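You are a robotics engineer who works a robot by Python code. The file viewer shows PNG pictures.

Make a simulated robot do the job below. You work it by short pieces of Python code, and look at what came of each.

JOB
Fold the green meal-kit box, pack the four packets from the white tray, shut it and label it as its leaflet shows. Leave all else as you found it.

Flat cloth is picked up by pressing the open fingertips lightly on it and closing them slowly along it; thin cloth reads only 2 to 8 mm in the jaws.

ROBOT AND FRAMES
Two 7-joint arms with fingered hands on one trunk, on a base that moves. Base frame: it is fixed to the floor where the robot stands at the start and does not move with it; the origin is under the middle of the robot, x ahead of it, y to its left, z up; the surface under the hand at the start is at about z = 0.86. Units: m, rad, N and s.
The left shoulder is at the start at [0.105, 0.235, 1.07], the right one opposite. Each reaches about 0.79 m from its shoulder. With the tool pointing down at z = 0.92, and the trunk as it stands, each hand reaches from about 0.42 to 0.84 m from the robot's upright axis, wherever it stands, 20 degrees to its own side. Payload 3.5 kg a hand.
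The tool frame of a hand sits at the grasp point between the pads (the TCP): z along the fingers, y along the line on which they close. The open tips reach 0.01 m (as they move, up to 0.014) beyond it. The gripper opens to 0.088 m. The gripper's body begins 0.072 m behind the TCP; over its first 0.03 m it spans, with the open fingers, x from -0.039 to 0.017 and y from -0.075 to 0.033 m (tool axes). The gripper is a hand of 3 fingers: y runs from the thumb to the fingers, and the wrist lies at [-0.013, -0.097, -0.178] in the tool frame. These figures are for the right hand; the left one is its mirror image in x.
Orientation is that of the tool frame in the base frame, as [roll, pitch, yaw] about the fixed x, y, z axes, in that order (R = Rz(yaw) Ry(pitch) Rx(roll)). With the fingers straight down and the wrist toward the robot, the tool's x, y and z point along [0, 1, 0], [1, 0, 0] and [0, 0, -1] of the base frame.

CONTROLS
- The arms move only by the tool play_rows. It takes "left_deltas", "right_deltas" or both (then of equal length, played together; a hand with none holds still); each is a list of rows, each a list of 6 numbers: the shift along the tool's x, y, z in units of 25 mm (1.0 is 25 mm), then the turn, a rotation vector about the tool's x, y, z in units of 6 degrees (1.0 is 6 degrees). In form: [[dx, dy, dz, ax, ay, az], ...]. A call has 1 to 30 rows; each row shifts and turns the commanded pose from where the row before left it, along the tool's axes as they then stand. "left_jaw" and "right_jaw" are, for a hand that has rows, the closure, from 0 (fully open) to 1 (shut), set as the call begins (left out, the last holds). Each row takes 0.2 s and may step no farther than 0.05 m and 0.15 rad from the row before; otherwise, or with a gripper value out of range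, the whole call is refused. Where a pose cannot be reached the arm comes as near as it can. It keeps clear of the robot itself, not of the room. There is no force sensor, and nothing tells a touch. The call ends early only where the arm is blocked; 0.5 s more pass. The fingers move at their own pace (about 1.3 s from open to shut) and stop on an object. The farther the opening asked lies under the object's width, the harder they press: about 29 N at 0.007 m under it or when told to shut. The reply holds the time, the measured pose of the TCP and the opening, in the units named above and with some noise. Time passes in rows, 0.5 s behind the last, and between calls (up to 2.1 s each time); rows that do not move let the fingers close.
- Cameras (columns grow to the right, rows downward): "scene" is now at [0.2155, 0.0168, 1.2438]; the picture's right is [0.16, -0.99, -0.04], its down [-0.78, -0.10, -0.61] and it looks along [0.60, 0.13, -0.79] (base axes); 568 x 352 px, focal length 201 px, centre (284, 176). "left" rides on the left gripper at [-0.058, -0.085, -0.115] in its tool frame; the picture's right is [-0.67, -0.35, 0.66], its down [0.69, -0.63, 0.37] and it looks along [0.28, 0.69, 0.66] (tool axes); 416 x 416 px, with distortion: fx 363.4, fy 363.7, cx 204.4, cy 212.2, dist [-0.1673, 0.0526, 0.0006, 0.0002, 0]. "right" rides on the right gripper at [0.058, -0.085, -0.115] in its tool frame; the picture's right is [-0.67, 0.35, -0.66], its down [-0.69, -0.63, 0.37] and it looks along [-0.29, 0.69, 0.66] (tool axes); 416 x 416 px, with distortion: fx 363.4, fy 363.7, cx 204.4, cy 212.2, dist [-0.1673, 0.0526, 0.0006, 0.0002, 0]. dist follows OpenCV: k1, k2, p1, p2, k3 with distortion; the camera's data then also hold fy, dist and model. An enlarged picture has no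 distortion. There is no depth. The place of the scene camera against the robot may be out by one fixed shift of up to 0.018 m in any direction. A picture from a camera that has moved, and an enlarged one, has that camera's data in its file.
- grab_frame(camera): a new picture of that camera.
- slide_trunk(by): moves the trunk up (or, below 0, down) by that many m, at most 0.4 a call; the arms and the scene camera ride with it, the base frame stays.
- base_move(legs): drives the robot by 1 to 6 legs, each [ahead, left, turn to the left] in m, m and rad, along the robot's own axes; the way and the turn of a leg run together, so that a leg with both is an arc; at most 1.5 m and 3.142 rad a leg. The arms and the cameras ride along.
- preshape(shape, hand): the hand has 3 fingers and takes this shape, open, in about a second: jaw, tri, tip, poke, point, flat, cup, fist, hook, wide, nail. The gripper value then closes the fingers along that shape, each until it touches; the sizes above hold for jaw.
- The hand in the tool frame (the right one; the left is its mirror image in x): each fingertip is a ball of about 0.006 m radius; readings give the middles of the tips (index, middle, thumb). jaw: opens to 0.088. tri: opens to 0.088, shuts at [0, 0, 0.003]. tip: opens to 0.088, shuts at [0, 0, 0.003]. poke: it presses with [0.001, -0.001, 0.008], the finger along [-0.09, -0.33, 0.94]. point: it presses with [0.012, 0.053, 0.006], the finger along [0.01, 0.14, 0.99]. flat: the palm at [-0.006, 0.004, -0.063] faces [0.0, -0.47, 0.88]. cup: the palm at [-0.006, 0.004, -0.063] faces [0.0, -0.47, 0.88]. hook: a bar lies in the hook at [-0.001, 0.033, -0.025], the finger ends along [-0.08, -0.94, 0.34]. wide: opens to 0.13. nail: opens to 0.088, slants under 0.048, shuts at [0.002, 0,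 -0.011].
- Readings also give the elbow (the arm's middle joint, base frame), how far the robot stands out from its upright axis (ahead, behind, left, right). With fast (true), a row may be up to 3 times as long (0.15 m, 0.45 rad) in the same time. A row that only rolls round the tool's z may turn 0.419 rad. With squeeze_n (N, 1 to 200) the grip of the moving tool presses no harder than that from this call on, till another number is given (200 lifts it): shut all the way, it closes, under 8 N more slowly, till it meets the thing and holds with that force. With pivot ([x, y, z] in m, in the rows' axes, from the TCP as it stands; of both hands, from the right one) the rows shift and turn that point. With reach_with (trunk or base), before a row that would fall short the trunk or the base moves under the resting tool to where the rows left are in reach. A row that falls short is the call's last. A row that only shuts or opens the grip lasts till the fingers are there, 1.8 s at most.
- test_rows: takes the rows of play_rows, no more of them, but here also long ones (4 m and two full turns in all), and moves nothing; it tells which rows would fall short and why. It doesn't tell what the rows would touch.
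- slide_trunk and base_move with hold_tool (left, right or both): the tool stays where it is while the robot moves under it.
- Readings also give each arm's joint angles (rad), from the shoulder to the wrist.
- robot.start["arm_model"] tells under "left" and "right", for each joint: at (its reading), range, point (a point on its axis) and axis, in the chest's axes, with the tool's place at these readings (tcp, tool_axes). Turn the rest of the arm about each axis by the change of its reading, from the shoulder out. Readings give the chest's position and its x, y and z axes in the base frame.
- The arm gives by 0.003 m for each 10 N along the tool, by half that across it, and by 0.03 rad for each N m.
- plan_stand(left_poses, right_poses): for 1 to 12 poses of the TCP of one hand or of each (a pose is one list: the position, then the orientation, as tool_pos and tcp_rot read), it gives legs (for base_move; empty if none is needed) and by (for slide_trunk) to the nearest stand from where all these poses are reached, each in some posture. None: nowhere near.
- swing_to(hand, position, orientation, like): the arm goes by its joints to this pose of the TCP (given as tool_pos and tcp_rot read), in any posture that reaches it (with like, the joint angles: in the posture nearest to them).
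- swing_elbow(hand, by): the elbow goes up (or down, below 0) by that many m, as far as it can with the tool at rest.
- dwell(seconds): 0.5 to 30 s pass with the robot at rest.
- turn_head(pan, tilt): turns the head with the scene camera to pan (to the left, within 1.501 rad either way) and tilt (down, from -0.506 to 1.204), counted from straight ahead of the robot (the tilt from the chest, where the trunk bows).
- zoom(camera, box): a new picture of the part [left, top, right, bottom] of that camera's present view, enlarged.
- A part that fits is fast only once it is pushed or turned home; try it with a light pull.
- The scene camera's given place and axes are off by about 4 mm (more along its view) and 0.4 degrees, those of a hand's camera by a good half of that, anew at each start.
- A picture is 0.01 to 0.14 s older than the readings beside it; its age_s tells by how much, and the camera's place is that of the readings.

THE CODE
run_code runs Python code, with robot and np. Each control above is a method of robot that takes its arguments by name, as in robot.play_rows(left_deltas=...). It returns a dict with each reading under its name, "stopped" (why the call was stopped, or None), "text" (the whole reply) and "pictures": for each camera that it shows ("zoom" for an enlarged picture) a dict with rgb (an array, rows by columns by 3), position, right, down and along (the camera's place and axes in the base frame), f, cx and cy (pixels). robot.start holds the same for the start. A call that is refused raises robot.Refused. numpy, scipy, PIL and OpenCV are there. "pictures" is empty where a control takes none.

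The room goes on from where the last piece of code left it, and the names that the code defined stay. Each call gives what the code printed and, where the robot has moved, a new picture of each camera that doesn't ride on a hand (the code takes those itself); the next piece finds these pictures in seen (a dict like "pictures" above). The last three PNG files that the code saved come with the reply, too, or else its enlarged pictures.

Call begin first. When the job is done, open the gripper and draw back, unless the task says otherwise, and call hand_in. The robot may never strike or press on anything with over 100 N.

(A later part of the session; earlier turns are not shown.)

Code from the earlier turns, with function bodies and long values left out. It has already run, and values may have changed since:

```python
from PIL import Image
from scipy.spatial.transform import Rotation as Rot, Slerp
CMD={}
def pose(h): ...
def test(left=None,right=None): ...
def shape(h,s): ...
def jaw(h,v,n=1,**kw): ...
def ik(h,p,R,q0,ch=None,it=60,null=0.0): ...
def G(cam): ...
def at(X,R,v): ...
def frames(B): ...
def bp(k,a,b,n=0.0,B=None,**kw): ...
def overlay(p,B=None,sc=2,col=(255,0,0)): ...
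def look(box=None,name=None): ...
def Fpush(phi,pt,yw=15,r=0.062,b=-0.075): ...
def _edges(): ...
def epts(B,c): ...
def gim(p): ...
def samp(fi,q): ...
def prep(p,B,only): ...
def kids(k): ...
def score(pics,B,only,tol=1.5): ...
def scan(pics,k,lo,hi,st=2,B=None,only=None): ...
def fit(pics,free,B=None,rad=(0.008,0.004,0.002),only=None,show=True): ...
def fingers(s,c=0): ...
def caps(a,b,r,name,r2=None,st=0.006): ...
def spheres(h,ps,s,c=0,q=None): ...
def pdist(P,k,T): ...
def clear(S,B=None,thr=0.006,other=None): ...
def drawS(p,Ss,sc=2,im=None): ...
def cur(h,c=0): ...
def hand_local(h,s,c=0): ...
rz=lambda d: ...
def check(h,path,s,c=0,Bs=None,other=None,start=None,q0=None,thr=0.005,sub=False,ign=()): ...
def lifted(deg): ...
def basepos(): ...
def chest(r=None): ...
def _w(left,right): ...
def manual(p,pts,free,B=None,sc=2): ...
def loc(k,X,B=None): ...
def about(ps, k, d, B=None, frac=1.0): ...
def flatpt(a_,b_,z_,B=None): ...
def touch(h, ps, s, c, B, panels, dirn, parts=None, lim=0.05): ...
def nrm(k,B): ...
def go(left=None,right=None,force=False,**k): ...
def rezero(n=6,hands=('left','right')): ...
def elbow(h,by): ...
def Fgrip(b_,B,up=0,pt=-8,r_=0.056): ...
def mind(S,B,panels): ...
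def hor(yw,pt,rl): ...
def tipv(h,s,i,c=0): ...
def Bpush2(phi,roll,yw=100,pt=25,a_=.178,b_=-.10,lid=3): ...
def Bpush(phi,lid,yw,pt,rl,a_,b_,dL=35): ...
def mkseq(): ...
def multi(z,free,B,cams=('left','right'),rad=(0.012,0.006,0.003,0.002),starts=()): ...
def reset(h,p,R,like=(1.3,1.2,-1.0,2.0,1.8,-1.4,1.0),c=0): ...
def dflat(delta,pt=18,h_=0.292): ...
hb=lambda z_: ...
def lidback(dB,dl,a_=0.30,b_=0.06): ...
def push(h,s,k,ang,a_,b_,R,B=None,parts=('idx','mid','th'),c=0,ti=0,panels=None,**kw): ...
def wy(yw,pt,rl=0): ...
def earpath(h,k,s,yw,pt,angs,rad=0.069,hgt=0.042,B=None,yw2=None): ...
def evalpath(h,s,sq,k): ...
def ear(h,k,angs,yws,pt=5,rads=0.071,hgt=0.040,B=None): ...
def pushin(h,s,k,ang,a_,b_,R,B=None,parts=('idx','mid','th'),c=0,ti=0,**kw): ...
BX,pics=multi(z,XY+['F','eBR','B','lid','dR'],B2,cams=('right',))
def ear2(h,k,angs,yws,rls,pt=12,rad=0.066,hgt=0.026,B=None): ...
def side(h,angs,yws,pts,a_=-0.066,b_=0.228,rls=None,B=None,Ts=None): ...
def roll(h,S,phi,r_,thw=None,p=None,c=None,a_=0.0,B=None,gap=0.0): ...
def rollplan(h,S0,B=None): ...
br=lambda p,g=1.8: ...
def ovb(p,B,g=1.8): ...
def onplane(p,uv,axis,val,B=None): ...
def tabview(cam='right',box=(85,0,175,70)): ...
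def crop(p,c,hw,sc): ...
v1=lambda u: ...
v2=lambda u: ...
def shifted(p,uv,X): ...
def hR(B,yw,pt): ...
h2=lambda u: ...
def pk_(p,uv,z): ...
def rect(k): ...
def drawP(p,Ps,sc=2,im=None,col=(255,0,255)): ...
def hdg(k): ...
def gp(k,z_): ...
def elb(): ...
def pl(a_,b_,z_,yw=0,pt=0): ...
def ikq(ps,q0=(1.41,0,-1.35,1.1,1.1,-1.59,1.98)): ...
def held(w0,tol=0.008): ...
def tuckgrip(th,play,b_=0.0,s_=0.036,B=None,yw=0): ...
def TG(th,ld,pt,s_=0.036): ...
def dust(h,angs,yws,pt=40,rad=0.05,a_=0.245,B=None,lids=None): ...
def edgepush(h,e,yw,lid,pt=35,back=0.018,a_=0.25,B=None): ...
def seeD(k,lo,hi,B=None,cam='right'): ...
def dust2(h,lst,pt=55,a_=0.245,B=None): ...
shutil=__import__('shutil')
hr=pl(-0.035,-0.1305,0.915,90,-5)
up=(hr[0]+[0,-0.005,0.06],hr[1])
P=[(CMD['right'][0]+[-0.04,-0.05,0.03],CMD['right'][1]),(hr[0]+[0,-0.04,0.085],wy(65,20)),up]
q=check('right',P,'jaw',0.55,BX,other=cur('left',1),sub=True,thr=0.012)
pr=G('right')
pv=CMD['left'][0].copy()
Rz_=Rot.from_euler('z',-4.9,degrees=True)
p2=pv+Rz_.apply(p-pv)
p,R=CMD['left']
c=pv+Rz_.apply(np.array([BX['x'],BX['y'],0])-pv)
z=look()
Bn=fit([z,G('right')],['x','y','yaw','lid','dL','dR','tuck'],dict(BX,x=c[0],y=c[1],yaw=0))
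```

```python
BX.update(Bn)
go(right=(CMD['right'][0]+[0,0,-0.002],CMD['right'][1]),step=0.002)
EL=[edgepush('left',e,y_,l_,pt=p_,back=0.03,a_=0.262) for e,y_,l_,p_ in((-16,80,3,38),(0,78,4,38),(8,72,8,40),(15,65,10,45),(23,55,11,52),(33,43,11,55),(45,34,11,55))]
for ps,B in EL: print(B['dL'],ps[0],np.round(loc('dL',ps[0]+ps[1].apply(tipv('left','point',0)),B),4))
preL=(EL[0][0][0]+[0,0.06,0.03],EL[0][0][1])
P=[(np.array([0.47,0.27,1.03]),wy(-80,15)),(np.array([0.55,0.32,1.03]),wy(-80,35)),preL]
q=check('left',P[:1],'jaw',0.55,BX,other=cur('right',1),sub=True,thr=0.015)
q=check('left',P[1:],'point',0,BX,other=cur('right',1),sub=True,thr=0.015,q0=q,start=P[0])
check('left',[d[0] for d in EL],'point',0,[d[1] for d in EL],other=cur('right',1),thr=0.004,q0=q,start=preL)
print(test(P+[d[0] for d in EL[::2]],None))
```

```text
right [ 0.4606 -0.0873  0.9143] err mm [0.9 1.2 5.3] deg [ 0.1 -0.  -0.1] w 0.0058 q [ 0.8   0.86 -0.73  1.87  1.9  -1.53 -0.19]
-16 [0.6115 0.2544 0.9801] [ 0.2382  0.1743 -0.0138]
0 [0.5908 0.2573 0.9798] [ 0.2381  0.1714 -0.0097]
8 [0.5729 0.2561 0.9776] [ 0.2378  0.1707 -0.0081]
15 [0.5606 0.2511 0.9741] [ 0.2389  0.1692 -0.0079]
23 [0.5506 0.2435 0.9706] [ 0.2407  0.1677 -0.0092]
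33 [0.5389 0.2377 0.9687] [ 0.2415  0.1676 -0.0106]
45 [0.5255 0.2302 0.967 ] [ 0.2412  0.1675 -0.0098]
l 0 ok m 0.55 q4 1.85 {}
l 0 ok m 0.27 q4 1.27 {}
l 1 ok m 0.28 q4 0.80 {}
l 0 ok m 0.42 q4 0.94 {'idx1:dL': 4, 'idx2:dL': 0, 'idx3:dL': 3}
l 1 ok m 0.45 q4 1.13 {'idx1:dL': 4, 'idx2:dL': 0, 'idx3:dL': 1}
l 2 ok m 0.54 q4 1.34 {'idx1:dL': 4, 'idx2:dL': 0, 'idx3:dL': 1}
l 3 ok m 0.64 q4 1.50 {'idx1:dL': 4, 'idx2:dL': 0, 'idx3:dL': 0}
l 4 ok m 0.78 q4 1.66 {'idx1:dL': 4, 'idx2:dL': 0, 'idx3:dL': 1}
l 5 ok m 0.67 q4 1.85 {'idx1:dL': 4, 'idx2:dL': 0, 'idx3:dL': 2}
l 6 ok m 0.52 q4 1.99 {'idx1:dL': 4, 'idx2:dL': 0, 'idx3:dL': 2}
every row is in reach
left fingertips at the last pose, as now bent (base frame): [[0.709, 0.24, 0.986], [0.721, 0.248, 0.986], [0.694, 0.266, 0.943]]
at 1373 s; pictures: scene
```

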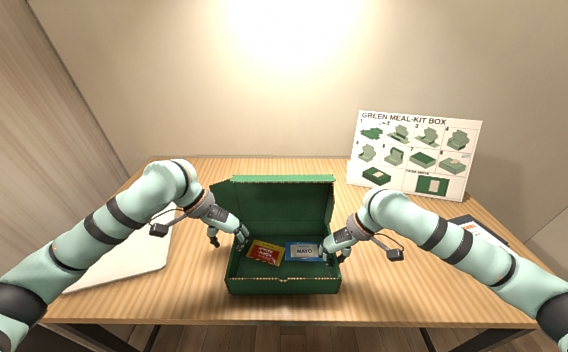

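```python
go(left=P[:1],step=0.02)
shape('left','point');jaw('left',0)
go(left=P[1:],step=0.02)
go(left=EL[0][0],step=0.012)
go(left=[d[0] for d in EL[1:]],step=0.006,rstep=0.06)
Bn=seeD('dL',10,70,cam='left')
```

```text
left [0.4714 0.2725 1.0306] err mm [1.4 2.5 0.6] deg [ 0.  -0.1  0. ] w 0.0391 q [ 0.54  0.98 -0.11  1.86  2.33 -1.68 -0.27]
left point [[-0.0118, 0.0542, -0.0017], [0.0077, -0.007, -0.0431], [-0.0159, 0.0281, -0.023]] 0.0806
left jaw 0 [[-0.0119, 0.0532, 0.0002], [0.0083, -0.0066, -0.0479], [-0.015, 0.0257, -0.0219]] 0.0806
left [0.6106 0.3153 1.0082] err mm [-0.9  1.  -1.9] deg [-0.4 -0.  -0.1] w 0.0806 q [ 0.89  0.72 -0.08  0.85  2.59 -1.94 -0.79]
left [0.6124 0.2533 0.9813] err mm [ 0.9 -1.1  1.2] deg [-0.2 -0.2 -0. ] w 0.0806 q [ 0.83  0.61 -0.1   0.99  2.44 -1.77 -0.83]
left [0.5258 0.2301 0.9678] err mm [ 0.3 -0.2  0.8] deg [-0.7  0.1 -0.1] w 0.0806 q [ 0.05  0.21  0.11  2.01  1.52 -0.8  -0.73]
scan lid 9.0 score 3.61 med 0.16
scan dL 42.0 score 2.89 med 0.55
fit {'x': 0.4923, 'y': 0.0431, 'yaw': 0.7, 'lid': 9.3, 'dL': 42.7} n 239 med 0.33
at 1386 s; pictures: scene, z.png, r.png
```

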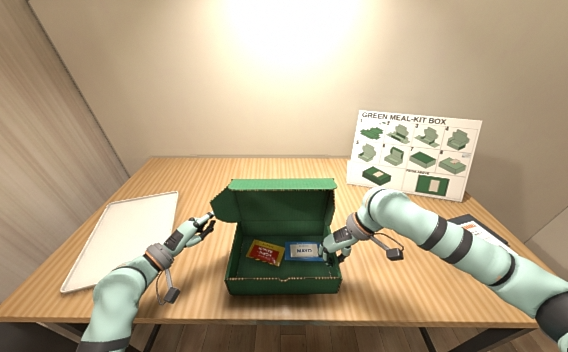

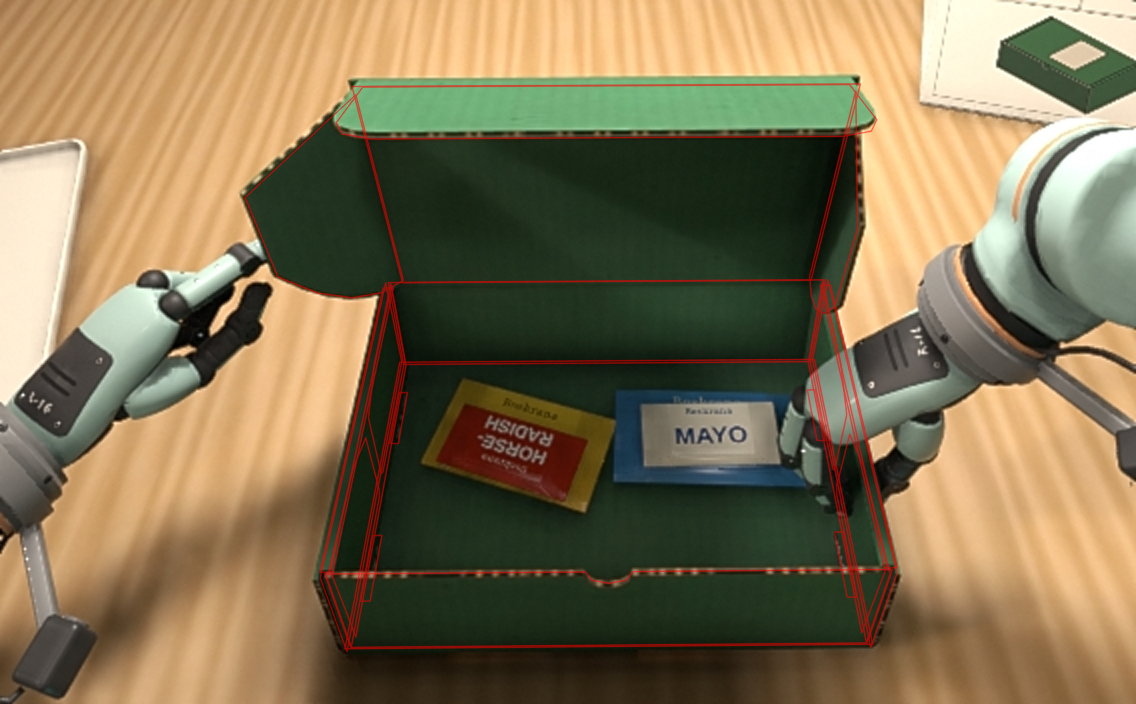

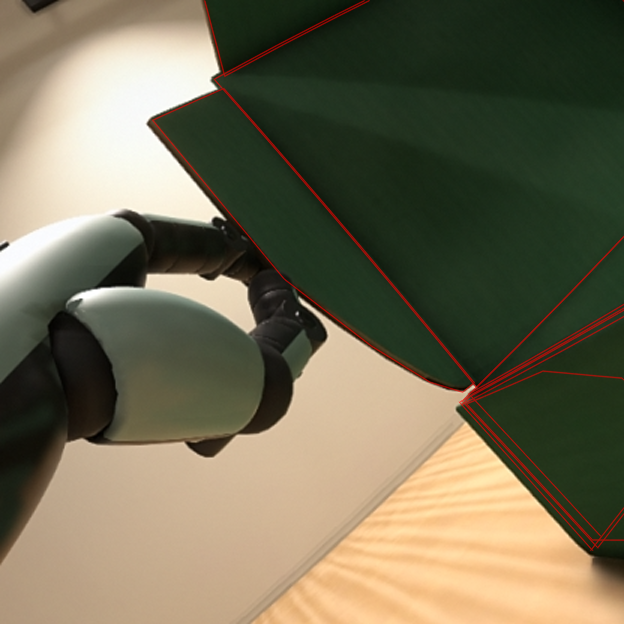

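```python
BX.update(Bn)
D=[edgepush('left',60,30,9,pt=55,back=0.03,a_=0.262)]+dust2('left',((75,30,8,0.045),(90,32,7,0.046),(105,36,5,0.046),(119,40,3,0.047)),a_=0.242)
check('left',[d[0] for d in D],'point',0,[d[1] for d in D],other=cur('right',1),thr=0.005)
go(left=[d[0] for d in D],step=0.006,rstep=0.06)
Bn=seeD('dL',90,135,cam='left')
print(loc('dL',pose('left')[0]+pose('left')[1].apply(tipv('left','point',0)),Bn))
```

```text
l 0 ok m 0.44 q4 2.08 {'idx1:dL': 4, 'idx2:dL': 0, 'idx3:dL': 0}
l 1 ok m 0.41 q4 2.10 {'idx2:dL': 3, 'idx3:dL': 0}
l 2 ok m 0.41 q4 2.10 {'idx3:dL': 0}
l 3 ok m 0.45 q4 2.06 {'idx3:dL': 0}
l 4 ok m 0.50 q4 2.02 {'idx3:dL': -1}
left [0.517  0.1793 0.971 ] err mm [-1.   1.4 -0.9] deg [-0.3 -0.1  0.1] w 0.0001 q [ 0.08  0.36 -0.1   2.04  1.44 -0.6  -0.66]
scan lid 3.0 score 3.75 med 0.17
scan dL 120.0 score 2.25 med 0.21
fit {'x': 0.4928, 'y': 0.0423, 'yaw': 0.3, 'lid': 3.3, 'dL': 118.5} n 227 med 0.48
[ 0.2416  0.1699 -0.0099]
at 1389 s; pictures: scene, z.png, r.png
```

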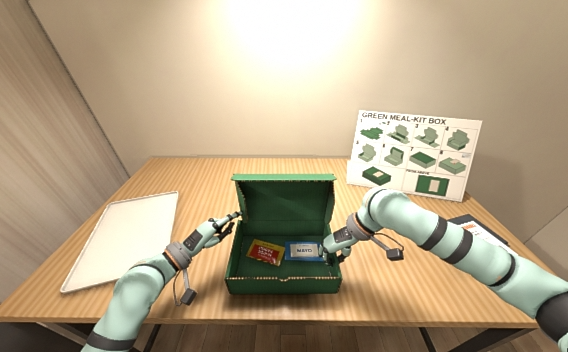

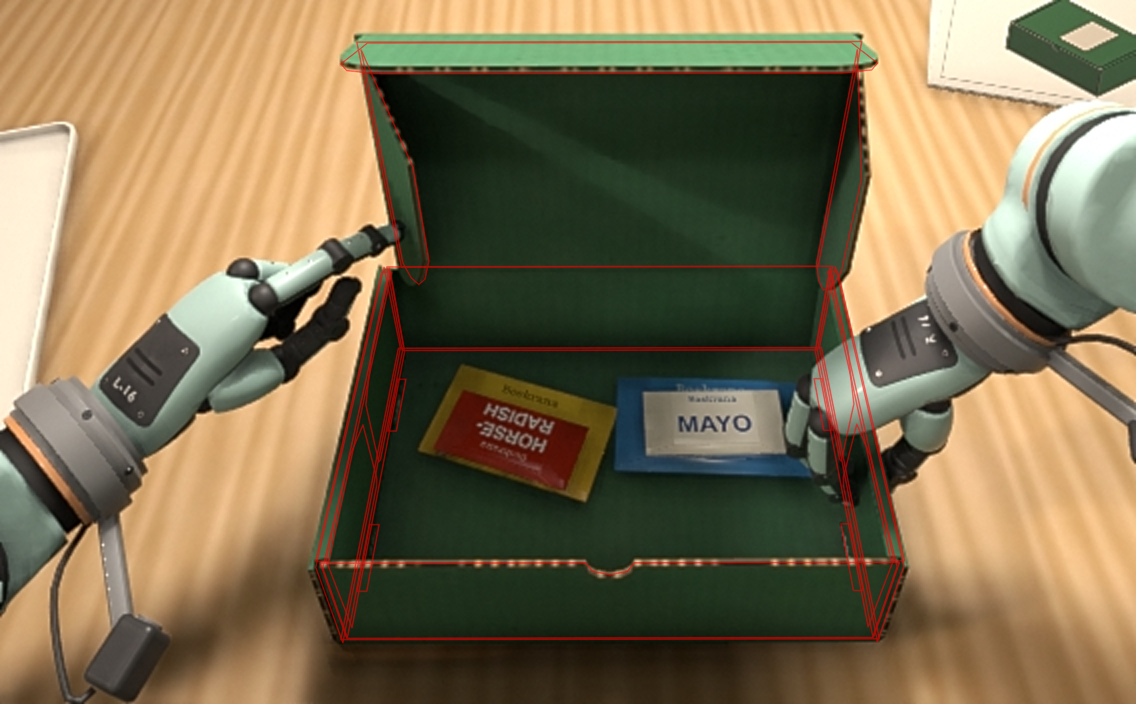

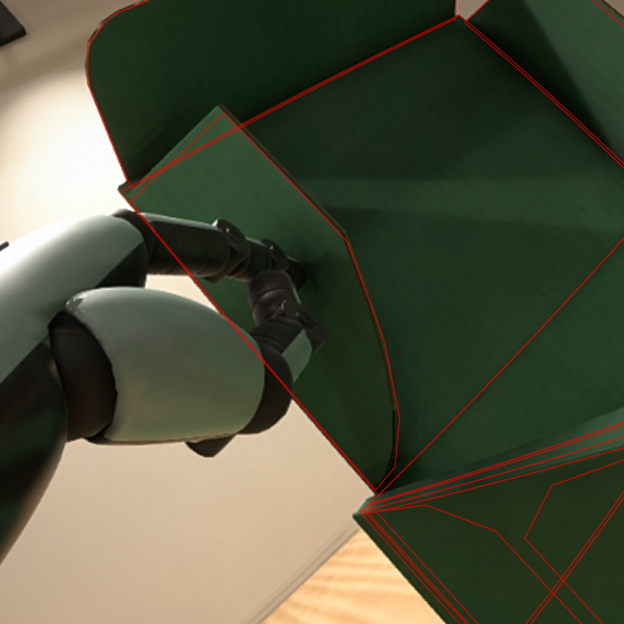

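```python
BX.update(Bn)
D=dust2('left',((132,44,0,0.049),),a_=0.242)
go(left=[d[0] for d in D],step=0.004,rstep=0.05)
Bm=seeD('dL',110,150,cam='left');shutil.copy('z.png','z0.png');BX.update(Bm)
D=dust2('left',((115,42,1,0.05),(95,40,1,0.05),(72,40,1,0.05)),a_=0.243)
go(left=[d[0] for d in D],step=0.008,rstep=0.05)
Bn=seeD('dL',76,110,cam='left')
```

```text
left [0.5293 0.1683 0.9748] err mm [0.5 0.9 0.8] deg [-0.4 -0.3  0. ] w 0.0805 q [ 0.16  0.4  -0.13  1.96  1.57 -0.63 -0.72]
scan lid 0.0 score 2.90 med 0.20
scan dL 126.0 score 1.60 med 0.18
fit {'x': 0.4981, 'y': 0.0405, 'yaw': -1.9, 'lid': 0.8, 'dL': 123.9} n 237 med 0.43
left [0.5329 0.2117 0.9757] err mm [-0.3 -1.4  1.3] deg [-0.2 -0.2 -0.1] w 0.0 q [ 0.13  0.47 -0.05  1.94  1.73 -0.65 -0.81]
scan lid 2.0 score 3.77 med 0.41
scan dL 84.0 score 2.38 med 0.39
fit {'x': 0.5003, 'y': 0.0402, 'yaw': -2.7, 'lid': 2.2, 'dL': 84.7} n 227 med 0.33
at 1392 s; pictures: scene, z0.png, z.png, r.png
```

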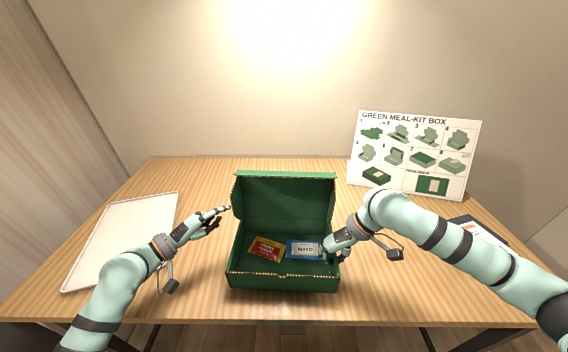

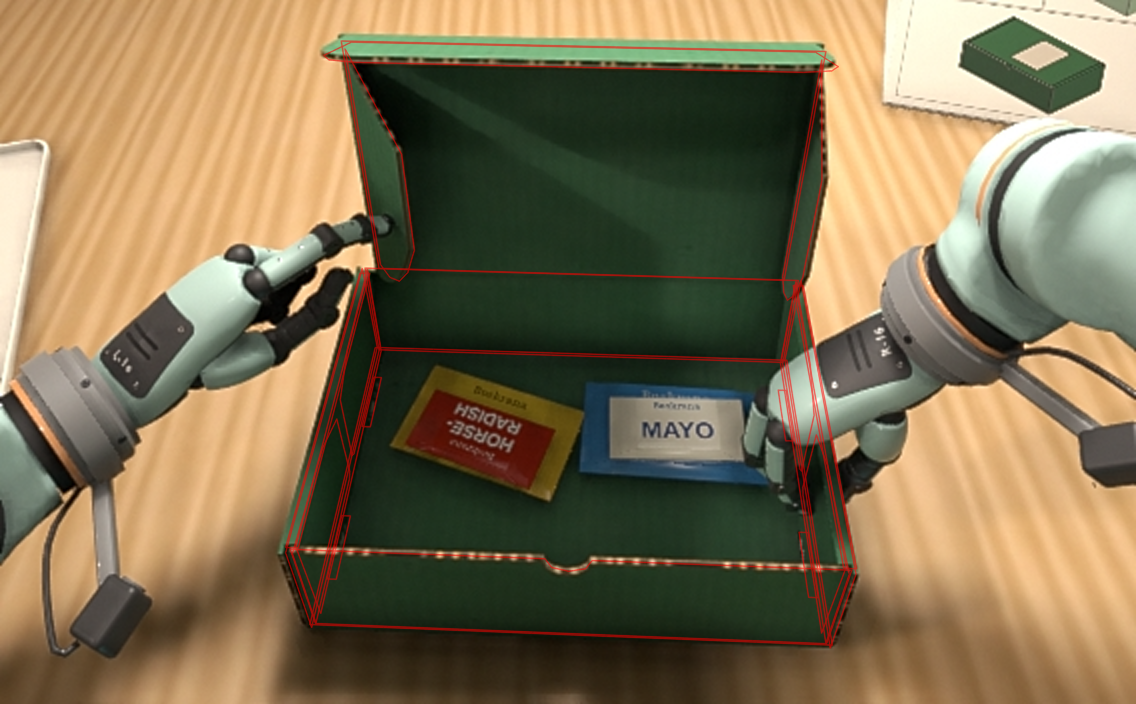

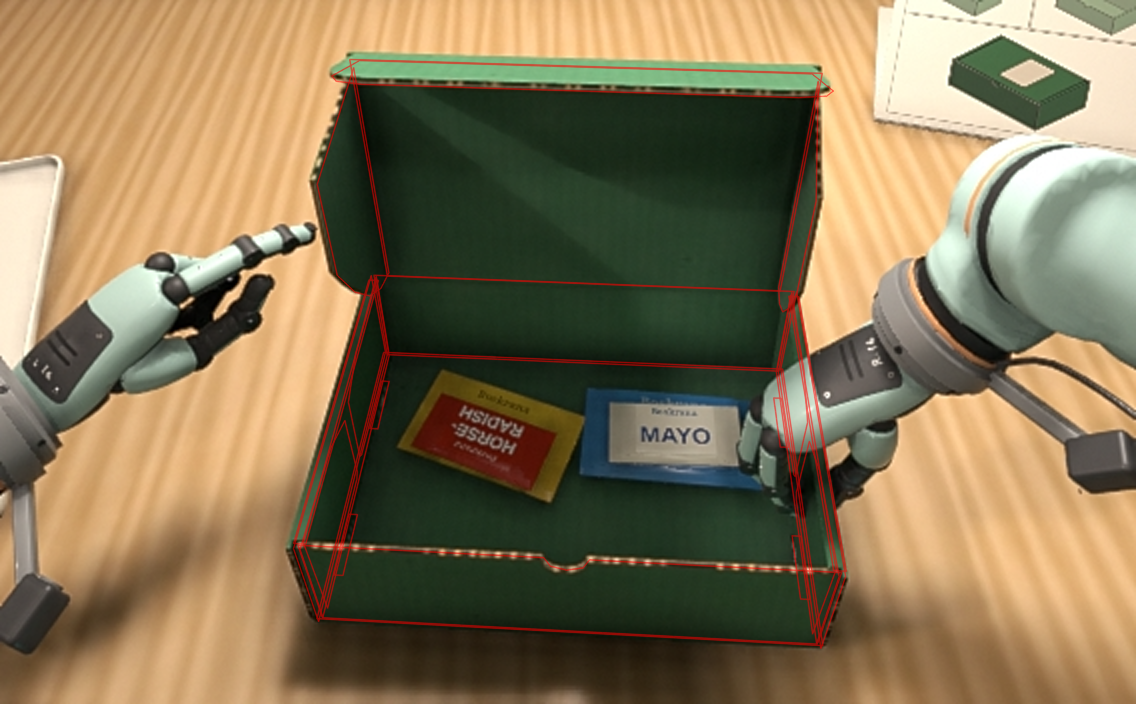

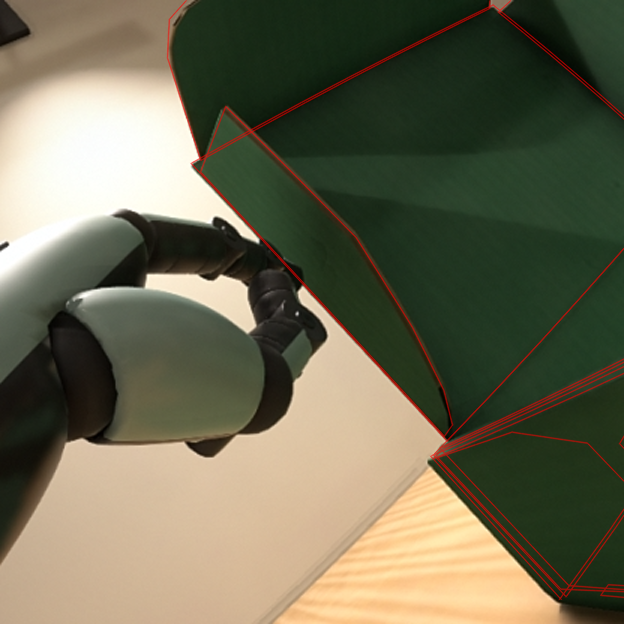

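```python
BX.update(Bn)
go(right=(CMD['right'][0]+[0,0,-0.001],CMD['right'][1]),step=0.002)
D=dust2('left',((85,40,2,0.055),(105,42,2,0.055),(120,46,1,0.055),(130,50,0,0.056)),a_=0.246)
go(left=[d[0] for d in D],step=0.006,rstep=0.05)
Bm=seeD('dL',110,150,cam='left')
print(loc('dL',pose('left')[0]+pose('left')[1].apply(tipv('left','point',0)),Bm))
```

```text
right [ 0.4606 -0.0877  0.9118] err mm [0.9 0.8 3.8] deg [ 0.3 -0.  -0.1] w 0.0056 q [ 0.8   0.86 -0.73  1.87  1.9  -1.53 -0.19]
left [0.5392 0.1623 0.9784] err mm [-0.5  0.7  0.1] deg [-0.3 -0.3  0.1] w 0.0 q [ 0.26  0.46 -0.13  1.84  1.88 -0.76 -0.87]
scan lid 1.0 score 3.92 med 0.27
scan dL 130.0 score 1.58 med 0.17
fit {'x': 0.5006, 'y': 0.0406, 'yaw': -2.9, 'lid': 1.0, 'dL': 130.2} n 239 med 0.41
[ 0.2471  0.1779 -0.0082]
at 1395 s; pictures: scene, z.png, r.png
```

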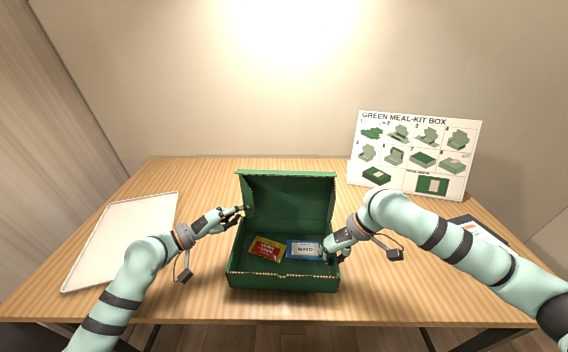

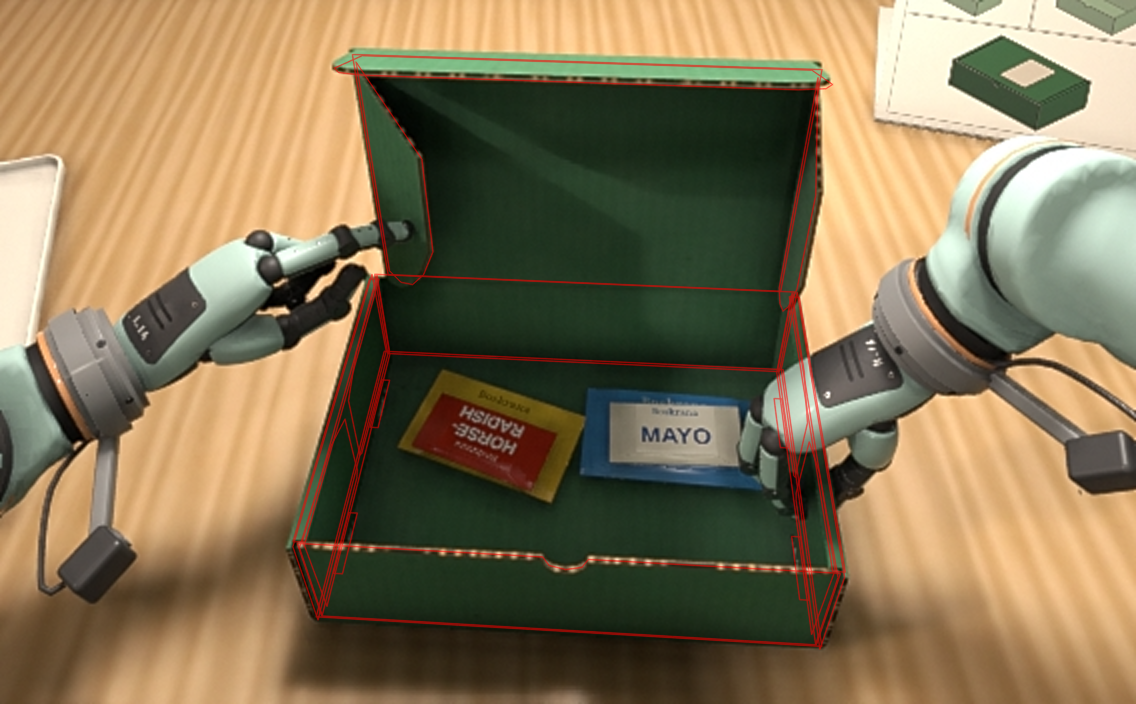

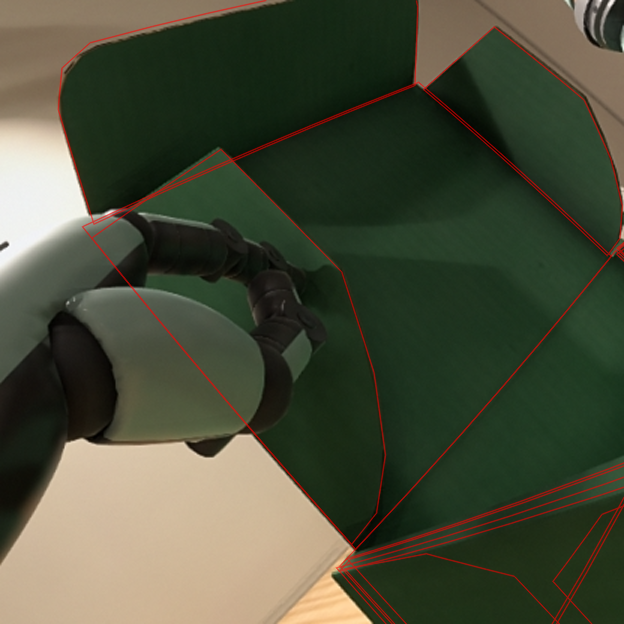

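```python
BX.update(Bm)
p,R=CMD['left'];go(left=(p+[0.002,-0.0022,0],R),step=0.003)
Bm=seeD('dL',110,150,cam='left');BX.update(Bm)
D=dust2('left',((115,46,1,0.055),(95,42,1,0.055),(72,40,1,0.055)),a_=0.246)
go(left=[d[0] for d in D],step=0.008,rstep=0.05)
Bn=seeD('dL',76,110,cam='left')
Bn=fit([look(),G('left'),G('right')],['x','y','yaw','lid','dL','dR','tuck'],Bn)
```

```text
left [0.5412 0.1584 0.9788] err mm [-0.6 -1.   0.5] deg [-0.2 -0.3  0.2] w 0.0 q [ 0.26  0.45 -0.14  1.83  1.87 -0.76 -0.87]
scan lid 0.0 score 3.92 med 0.30
scan dL 134.0 score 1.42 med 0.25
fit {'x': 0.5006, 'y': 0.0406, 'yaw': -3.1, 'lid': 0.2, 'dL': 133.2} n 250 med 0.53
left [0.5355 0.2144 0.9767] err mm [ 0.6  0.2 -0.8] deg [-0.1 -0.3 -0.2] w 0.0 q [ 0.15  0.49 -0.06  1.92  1.78 -0.66 -0.83]
scan lid 2.0 score 3.82 med 0.25
scan dL 92.0 score 2.39 med 0.23
fit {'x': 0.5009, 'y': 0.0408, 'yaw': -2.9, 'lid': 2.2, 'dL': 94.0} n 228 med 0.29
fit {'x': 0.5008, 'y': 0.0406, 'yaw': -2.9, 'lid': 1.9, 'dL': 93.9, 'dR': 95.8, 'tuck': 63.1} n 316 med 0.41
at 1398 s; pictures: scene, z.png, r.png
```

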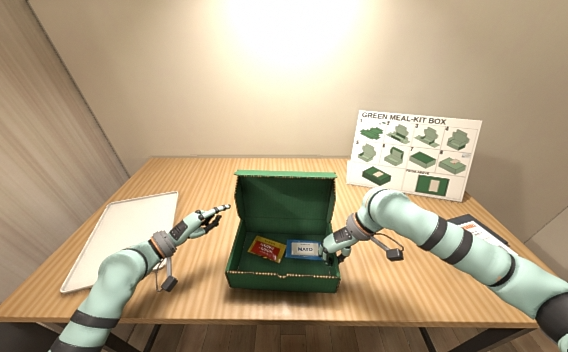

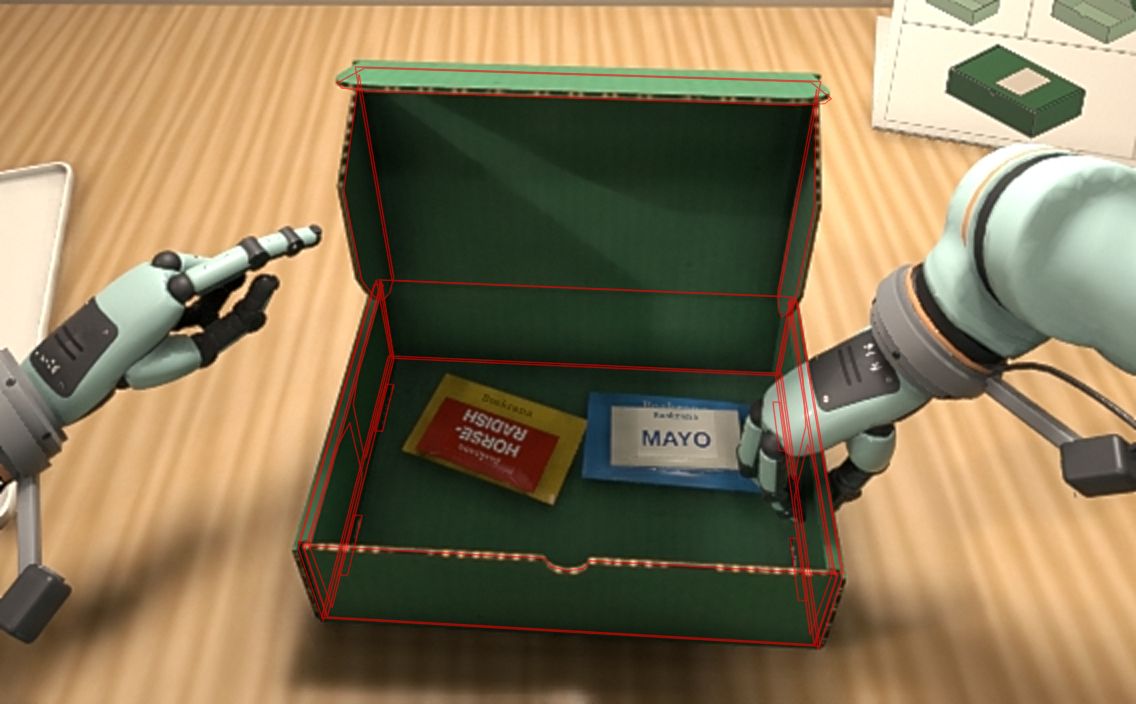

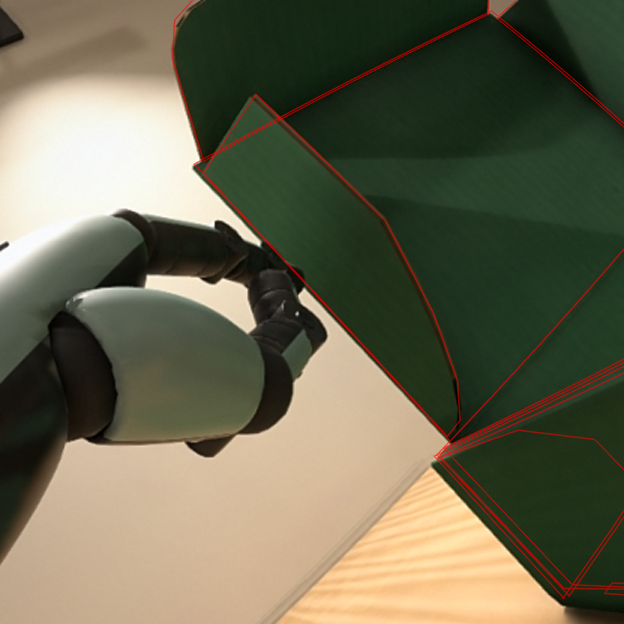

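```python
BX.update(Bn)
def block(b_,hgt,yw,pt,rl=0,B=None):
    B=B or BX;R=wy(yw,pt,rl);ps=at(bp('B',0.086+hgt,b_,-0.008,B=B),R,tipv('left','point',0))
    return touch('left',ps,'point',0,B,['B'],nrm('B',B),('idx','mid','th'),0.03)
for b_,yw,pt in ((0.085,-95,30),(0.07,-100,30),(0.06,-100,20),(0.05,-105,20),(0.085,-90,20)):
    ps=block(b_,0.04,yw,pt);q,e,_=ik('left',*ps,np.array([0.9,0.7,-0.1,1.0,2.5,-1.9,-0.8]),it=100)
    print(b_,yw,pt,ps[0],np.round(loc('B',ps[0]+ps[1].apply(tipv('left','point',0))),4),round(e,4),q.round(2),clear(spheres('left',ps,'point',0,q),BX,0.012))
def tk(lid,th,yw,pt,b_=0.02,s_=0.046,B=None,rl=0):
    return push('right','point','tuck',th,0.33+s_,b_,wy(yw,pt,rl),B=dict(B or BX,lid=lid))
for y0 in (45,60):
  T=[tk(l_,th,y0,pt) for l_,th,pt in ((2,63,10),(12,74,14),(24,87,20),(36,98,27),(50,103,34),(62,105,40),(70,105,44),(75,102,46))]
  q,e,_=ik('right',*T[0][0],np.array([0.8,1.2,-0.5,1.8,2.0,-1.6,0.0]),it=100);print(q,e)
  check('right',[t[0] for t in T],'point',0,[t[1] for t in T],q0=q,start=T[0][0],thr=0.008)
  print([t[0][0].round(3).tolist() for t in T])
```

```text
0.085 -95 30 [0.6191 0.1648 0.8733] [ 0.126   0.085  -0.0085] 0.03 [ 1.14  0.13  1.02  0.43  1.19 -2.24 -1.13] {'idx1:B': 3, 'idx2:B': 1, 'idx3:B': 1, 'th2:B': 0, 'th3:B': 0, 'idx1:lid': 5, 'idx2:lid': 7, 'idx1:eBL': 8, 'th2:eBL': 2, 'th3:eBL': 2, 'idx1:SL': 10, 'th2:SL': 2, 'th3:SL': 3, 'idx1:IL': 12, 'th2:IL': 7, 'th3:IL': 7, 'idx1:dL': 7}
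0.07 -100 30 [0.6211 0.1481 0.8733] [ 0.126   0.07   -0.0075] 0.0459 [ 1.14  0.11  1.    0.43  1.18 -2.27 -1.13] {'idx1:B': 4, 'idx2:B': 1, 'idx3:B': 0, 'th2:B': 3, 'th3:B': 2, 'idx1:lid': 7, 'idx2:lid': 8, 'th2:eBL': 8, 'th3:eBL': 10, 'th2:SL': 9, 'th2:IL': 11}
0.06 -100 20 [0.6215 0.1422 0.8818] [ 0.126   0.06   -0.0075] 0.0254 [ 1.19  0.1   0.85  0.43  1.14 -2.2  -1.11] {'idx1:B': 3, 'idx2:B': 0, 'idx3:B': 0, 'th1:B': 11, 'th2:B': 3, 'th3:B': 1, 'idx1:lid': 4, 'idx2:lid': 5, 'palm:lid': 11, 'th1:eBL': 12, 'th2:eBL': 11}
0.05 -105 20 [0.625  0.13   0.8818] [ 0.126   0.05   -0.0075] 0.0424 [ 1.2   0.08  0.85  0.43  1.13 -2.24 -1.12] {'idx1:B': 4, 'idx2:B': 1, 'idx3:B': 0, 'th2:B': 7, 'th3:B': 4, 'idx1:lid': 6, 'idx2:lid': 6}
0.085 -90 20 [0.6194 0.1702 0.8816] [ 0.126   0.085  -0.0125] 0.0001 [ 1.1   0.36 -0.28  0.46  2.14 -1.81 -1.11] {'idx1:B': 4, 'idx2:B': 5, 'idx3:B': 5, 'th2:B': 0, 'th3:B': 1, 'idx1:lid': 5, 'idx2:lid': 7, 'th2:eBL': 1, 'th3:eBL': 2, 'th2:SL': 2, 'th3:SL': 3, 'th2:IL': 6, 'th3:IL': 7, 'idx1:dL': 8}
[ 1.2907  0.8077 -0.7576  1.9823  1.5421 -1.5429  1.0701] 0.0001075108742334107
r 0 ok m 0.53 q4 1.98 {'idx3:tuck': 0, 'mid2:tuck': 5, 'mid3:tuck': 5, 'th3:tuck': 6}
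r 1 ok m 0.34 q4 2.18 {'idx3:tuck': 0}
r 2 ok m 0.16 q4 2.35 {'idx3:tuck': 0}
r 3 ok m 0.07 q4 2.44 {'idx3:tuck': 0}
r 4 ok m 0.07 q4 2.44 {'idx3:tuck': 0}
r 5 ok m 0.16 q4 2.35 {'idx2:tuck': 7, 'idx3:tuck': -1}
r 6 ok m 0.25 q4 2.26 {'mid1:F': 7, 'mid2:F': 6, 'idx2:tuck': 6, 'idx3:tuck': 0}
r 7 ok m 0.31 q4 2.20 {'idx2:F': 7, 'idx3:F': -2, 'mid1:F': 2, 'mid2:F': 2, 'idx2:tuck': 6, 'idx3:tuck': 0}
[[0.521, 0.014, 1.123], [0.486, 0.016, 1.101], [0.452, 0.019, 1.066], [0.43, 0.022, 1.026], [0.412, 0.025, 0.982], [0.404, 0.028, 0.943], [0.402, 0.03, 0.917], [0.399, 0.031, 0.902]]
[ 1.2327  0.7828 -0.6616  1.8407  1.7296 -1.4677  0.6139] 2.3978020787226456e-06
r 0 ok m 0.67 q4 1.84 {'idx3:tuck': 0, 'th3:tuck': 7}
r 1 ok m 0.47 q4 2.04 {'idx3:tuck': 0}
r 2 ok m 0.29 q4 2.22 {'idx3:tuck': 0}
r 3 ok m 0.20 q4 2.31 {'idx3:tuck': 0, 'mid1:tuck': 5, 'mid2:tuck': 5, 'mid3:tuck': 8}
r 4 ok m 0.20 q4 2.31 {'idx2:tuck': 7, 'idx3:tuck': 0, 'mid1:tuck': 1, 'mid2:tuck': 2, 'mid3:tuck': 7}
r 5 ok m 0.27 q4 2.24 {'idx2:tuck': 5, 'idx3:tuck': 0, 'mid1:tuck': 0, 'mid2:tuck': 0, 'mid3:tuck': 7}
r 6 ok m 0.36 q4 2.16 {'mid1:F': 6, 'mid2:F': -3, 'mid3:F': -2, 'idx2:tuck': 4, 'idx3:tuck': 0, 'mid1:tuck': 0, 'mid2:tuck': 0}
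r 7 ok m 0.41 q4 2.10 {'idx2:F': 7, 'idx3:F': -2, 'mid1:F': -8, 'mid2:F': -7, 'mid3:F': 1, 'idx2:tuck': 4, 'idx3:tuck': 0, 'mid1:tuck': 0, 'mid2:tuck': 0}
[[0.534, 0.007, 1.123], [0.498, 0.01, 1.101], [0.464, 0.013, 1.066], [0.442, 0.016, 1.026], [0.423, 0.02, 0.982], [0.414, 0.024, 0.943], [0.411, 0.026, 0.917], [0.408, 0.027, 0.902]]
at 1398 s; pictures: none, as the robot has not moved
```

```python
Bt=dict(BX,x=0.492,y=0.035,yaw=18)
def wyB(B,yw,pt,rl=0): return hor(B['yaw']+yw,pt,rl)
def block(b_,hgt,yw,pt,rl=0,B=None):
    B=B or BX;R=wyB(B,yw,pt,rl);ps=at(bp('B',0.086+hgt,b_,-0.008,B=B),R,tipv('left','point',0))
    return touch('left',ps,'point',0,B,['B'],nrm('B',B),('idx','mid','th'),0.03)
def tk(lid,th,yw,pt,b_=0.02,s_=0.046,B=None,rl=0):
    B=B or BX
    return push('right','point','tuck',th,0.33+s_,b_,wyB(B,yw,pt,rl),B=dict(B,lid=lid))
for B_,b_,yw,pt,rl in ((BX,0.105,-88,20,0),(BX,0.11,-88,15,0),(Bt,0.06,-102,25,0),(Bt,0.05,-105,30,0),(Bt,0.04,-108,25,0),(Bt,0.04,-108,25,-8)):
    ps=block(b_,0.045,yw,pt,rl,B=B_);q,e,_=ik('left',*ps,np.array([0.9,0.7,-0.1,1.0,2.5,-1.9,-0.8]),it=100)
    print(b_,yw,pt,ps[0],np.round(loc('B',ps[0]+ps[1].apply(tipv('left','point',0)),B_),4),round(e,4),q.round(2),clear(spheres('left',ps,'point',0,q),B_,0.010))
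for y0 in (25,35):
  T=[tk(l_,th,y0,pt,B=Bt) for l_,th,pt in ((2,63,14),(12,74,17),(24,87,22),(36,98,28),(50,103,35),(62,105,42),(70,105,46),(74,102,48))]
  q,e,_=ik('right',*T[0][0],np.array([0.8,1.2,-0.5,1.8,2.0,-1.6,0.0]),it=100);print(q,e)
  check('right',[t[0] for t in T],'point',0,[t[1] for t in T],q0=q,start=T[0][0],thr=0.008)
```

```text
0.105 -88 20 [0.6148 0.1908 0.8868] [ 0.131   0.105  -0.0085] 0.0 [ 1.02  0.42 -0.28  0.63  2.15 -1.81 -1.03] {'idx1:B': 0, 'idx2:B': 0, 'idx3:B': 1, 'th3:B': 0, 'idx1:lid': 0, 'idx2:lid': 1, 'idx1:eBL': 3, 'idx2:eBL': 4, 'th3:eBL': -1, 'idx1:SL': 4, 'idx2:SL': 7, 'th2:SL': 9, 'th3:SL': -2, 'idx1:TL': 6, 'idx2:TL': 7, 'idx1:IL': 6, 'idx2:IL': 7, 'th3:IL': 5, 'idx1:dL': 2, 'idx2:dL': 3}
0.11 -88 15 [0.6151 0.1973 0.8912] [ 0.131   0.11   -0.0085] 0.0002 [ 1.01  0.45 -0.32  0.71  2.11 -1.8  -0.95] {'idx1:B': 0, 'idx2:B': 0, 'idx3:B': 1, 'th3:B': 4, 'idx1:lid': 1, 'idx2:lid': 1, 'idx1:eBL': 2, 'idx2:eBL': 3, 'th3:eBL': 3, 'idx1:SL': 4, 'idx2:SL': 5, 'th3:SL': 1, 'idx1:TL': 6, 'idx2:TL': 7, 'idx1:IL': 6, 'idx2:IL': 7, 'th3:IL': 8, 'idx1:dL': 2, 'idx2:dL': 2}
0.06 -102 25 [0.5707 0.1709 0.8825] [ 0.131   0.06   -0.0075] 0.0001 [ 0.72  0.46 -0.25  1.15  2.09 -1.6  -0.84] {'idx1:B': 4, 'idx2:B': 1, 'idx3:B': 0, 'th2:B': 5, 'th3:B': 3, 'idx1:lid': 4, 'idx2:lid': 5}
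0.05 -105 30 [0.5765 0.1588 0.8783] [ 0.131   0.05   -0.0075] 0.0002 [ 0.76  0.41 -0.22  0.99  2.17 -1.66 -0.96] {'idx1:B': 5, 'idx2:B': 1, 'idx3:B': 0, 'th2:B': 7, 'th3:B': 5, 'idx1:lid': 6, 'idx2:lid': 7}
0.04 -108 25 [0.5821 0.1509 0.8825] [ 0.131   0.04   -0.0075] 0.0 [ 0.84  0.4  -0.27  0.95  2.14 -1.7  -0.92] {'idx1:B': 6, 'idx2:B': 1, 'idx3:B': 0, 'th2:B': 10, 'th3:B': 6, 'idx1:lid': 6, 'idx2:lid': 7}
0.04 -108 25 [0.5786 0.1509 0.881 ] [ 0.131   0.04   -0.0075] 0.0 [ 0.9   0.4  -0.31  0.82  2.22 -1.77 -0.84] {'idx1:B': 10, 'idx2:B': 3, 'idx3:B': 0, 'th3:B': 7, 'idx1:lid': 10, 'idx2:lid': 10}
[ 1.2442  0.7995 -0.7502  2.0788  1.4402 -1.5105  1.1212] 0.00019046214544873904
r 0 ok m 0.43 q4 2.08 {'idx3:tuck': 0, 'mid1:tuck': 3, 'mid2:tuck': 3, 'th3:tuck': 5}
r 1 ok m 0.25 q4 2.26 {'idx3:tuck': 0}
r 2 ok m 0.08 q4 2.43 {'idx3:tuck': 0}
r 3 ok m 0.00 q4 2.51 {'idx3:tuck': 0}
r 4 ok m 0.01 q4 2.50 {'idx3:tuck': 0}
r 5 ok m 0.12 q4 2.39 {'idx3:tuck': 0}
r 6 ok m 0.22 q4 2.29 {'idx3:tuck': 0}
r 7 ok m 0.28 q4 2.24 {'idx3:F': 1, 'idx3:tuck': 0}
[ 1.1952  0.7953 -0.6804  1.9908  1.5665 -1.4147  0.7958] 2.6586042910463647e-06
r 0 ok m 0.52 q4 1.99 {'idx3:tuck': 0, 'mid1:tuck': 4, 'mid2:tuck': 2, 'th3:tuck': 4}
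r 1 ok m 0.34 q4 2.17 {'idx3:tuck': 0}
r 2 ok m 0.17 q4 2.34 {'idx3:tuck': 0}
r 3 ok m 0.10 q4 2.42 {'idx3:tuck': 0}
r 4 ok m 0.10 q4 2.41 {'idx3:tuck': 0}
r 5 ok m 0.20 q4 2.31 {'idx3:tuck': 0}
r 6 ok m 0.29 q4 2.22 {'idx2:tuck': 7, 'idx3:tuck': 0}
r 7 ok m 0.34 q4 2.17 {'idx3:F': 1, 'idx2:tuck': 8, 'idx3:tuck': 0}
at 1398 s; pictures: none, as the robot has not moved
```

```python
b0=block(0.105,0.045,-90,17)
out=(b0[0]+[0.012,0.075,0.02],b0[1]);near=(b0[0]+[0.010,0,0],b0[1])
P=[(CMD['left'][0]+[-0.01,0.07,0],wy(-60,40)),out,near]
q=check('left',P,'point',0,BX,other=cur('right',1),sub=True,thr=0.009)
print(test(P+[b0],None))
```

```text
l 0 ok m 0.56 q4 1.66 {}
l 1 IKERR 0.006 m 0.05 q4 0.08 {}
l 2 ok m 0.34 q4 0.37 {'th3:B': 8, 'th3:eBL': 9}
every row is in reach
left fingertips at the last pose, as now bent (base frame): [[0.75, 0.149, 0.905], [0.792, 0.208, 0.934], [0.757, 0.18, 0.918]]
at 1398 s; pictures: scene
```

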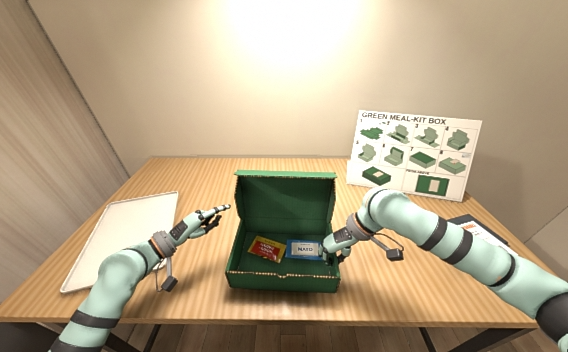

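```python
hl=pl(-0.035,0.1305,0.915,-90,-5);upl=(hl[0]+[0,0.005,0.06],hl[1])
P=[(CMD['left'][0]+[-0.04,0.05,0.03],CMD['left'][1]),(hl[0]+[0,0.04,0.085],wy(-65,20))]
q=check('left',P+[upl,hl],'jaw',0.55,BX,other=cur('right',1),sub=True,thr=0.008)
go(left=P,step=0.02)
shape('left','jaw');jaw('left',0.55)
go(left=[upl,hl],step=0.012)
go(right=(CMD['right'][0]+[0,0,0.0045],CMD['right'][1]),step=0.003)
jaw('left',1,squeeze_n=15)
z=look();Bn=fit([z,G('left')],['x','y','yaw','lid'],BX);Image.fromarray(overlay(z,Bn)).save('z.png')
```

```text
l 0 ok m 0.47 q4 2.04 {}
l 1 ok m 0.50 q4 2.02 {}
l 2 ok m 0.69 q4 1.82 {}
l 3 ok m 0.75 q4 1.77 {}
left [0.4728 0.2126 0.9992] err mm [ 0.3 -0.1 -0.8] deg [0.3 0.  0.1] w 0.0 q [ 0.5   1.04 -0.33  2.03  1.95 -1.13 -0.22]
left jaw [[-0.005, 0.0488, 0.0015], [0.01, 0.0469, 0.0045], [-0.0014, -0.0475, 0.0019]] 0.0829
left jaw 0.55 [[-0.0048, 0.0248, 0.0034], [0.009, 0.0266, 0.0044], [-0.0007, -0.0259, 0.0016]] 0.0391
left [0.4709 0.1737 0.9146] err mm [-1.5  1.  -0.4] deg [-0.1 -0.1  0. ] w 0.0395 q [ 0.84  0.85 -0.74  1.8   1.96 -1.56 -0.28]
right [ 0.4599 -0.0877  0.913 ] err mm [0.2 0.8 0.5] deg [ 0.3  0.1 -0.2] w 0.0056 q [ 0.8   0.86 -0.73  1.88  1.9  -1.53 -0.18]
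left jaw 1 [[-0.0062, 0.0107, 0.0036], [0.0097, 0.0105, 0.0036], [-0.0001, -0.0059, 0.002]] 0.0077
fit {'x': 0.5001, 'y': 0.0416, 'yaw': -3.1, 'lid': 2.1} n 259 med 0.33
at 1411 s; pictures: scene, z.png
```

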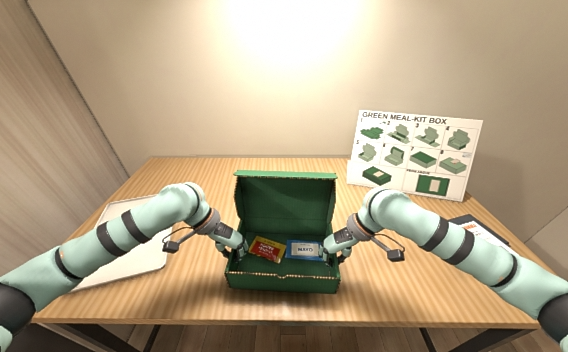

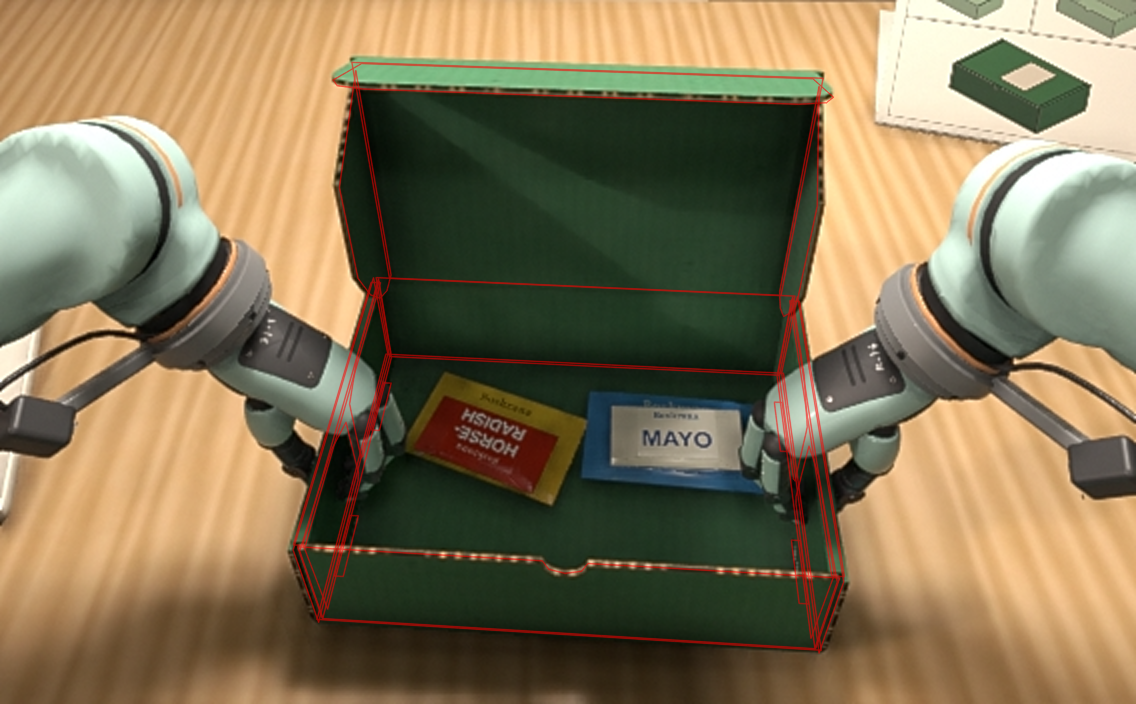

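```python
BX.update(Bn)
def rigid(B0,B1,n=6):
    L=[];Rr=[]
    for i in range(1,n+1):
        f=i/n;Q=Rot.from_euler('z',f*(B1['yaw']-B0['yaw']),degrees=True);c0=np.array([B0['x'],B0['y'],0]);c=c0+f*(np.array([B1['x'],B1['y'],0])-c0)
        L.append((c+Q.apply(CMD['left'][0]-c0),Q*CMD['left'][1]));Rr.append((c+Q.apply(CMD['right'][0]-c0),Q*CMD['right'][1]))
    return L,Rr
L,Rr=rigid(BX,Bt)
print(test(L,Rr))
go(left=L,right=Rr,step=0.005,rstep=0.035)
z=look([150,140,400,330]);Bn=fit([z,G('left'),G('right')],['x','y','yaw','lid','dL','dR','tuck'],dict(BX,x=Bt['x'],y=Bt['y'],yaw=18));Image.fromarray(overlay(z,Bn)).save('z.png')
```

```text
every row is in reach
left fingertips at the last pose, as now bent (base frame): [[0.57, 0.198, 0.911], [0.586, 0.198, 0.911], [0.576, 0.215, 0.913]]
right fingertips at the last pose, as now bent (base frame): [[0.575, -0.046, 0.908], [0.588, -0.046, 0.908], [0.582, -0.062, 0.911]]
left [0.4195 0.1479 0.9143] err mm [ 0.5  0.4 -0.7] deg [-0.3 -0.1 -0.1] w 0.0076 q [ 0.75  0.9  -0.78  2.13  1.59 -1.43  0.3 ]
right [ 0.5018 -0.1005  0.9122] err mm [ 0.7  0.4 -0.3] deg [ 0.3  0.4 -0.2] w 0.0057 q [ 0.94  0.77 -0.76  1.54  2.18 -1.77 -0.6 ]
fit {'x': 0.4935, 'y': 0.0348, 'yaw': 17.9, 'lid': 3.5, 'dL': 94.3, 'dR': 94.4, 'tuck': 65.5} n 337 med 0.56
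at 1413 s; pictures: scene, z.png
```

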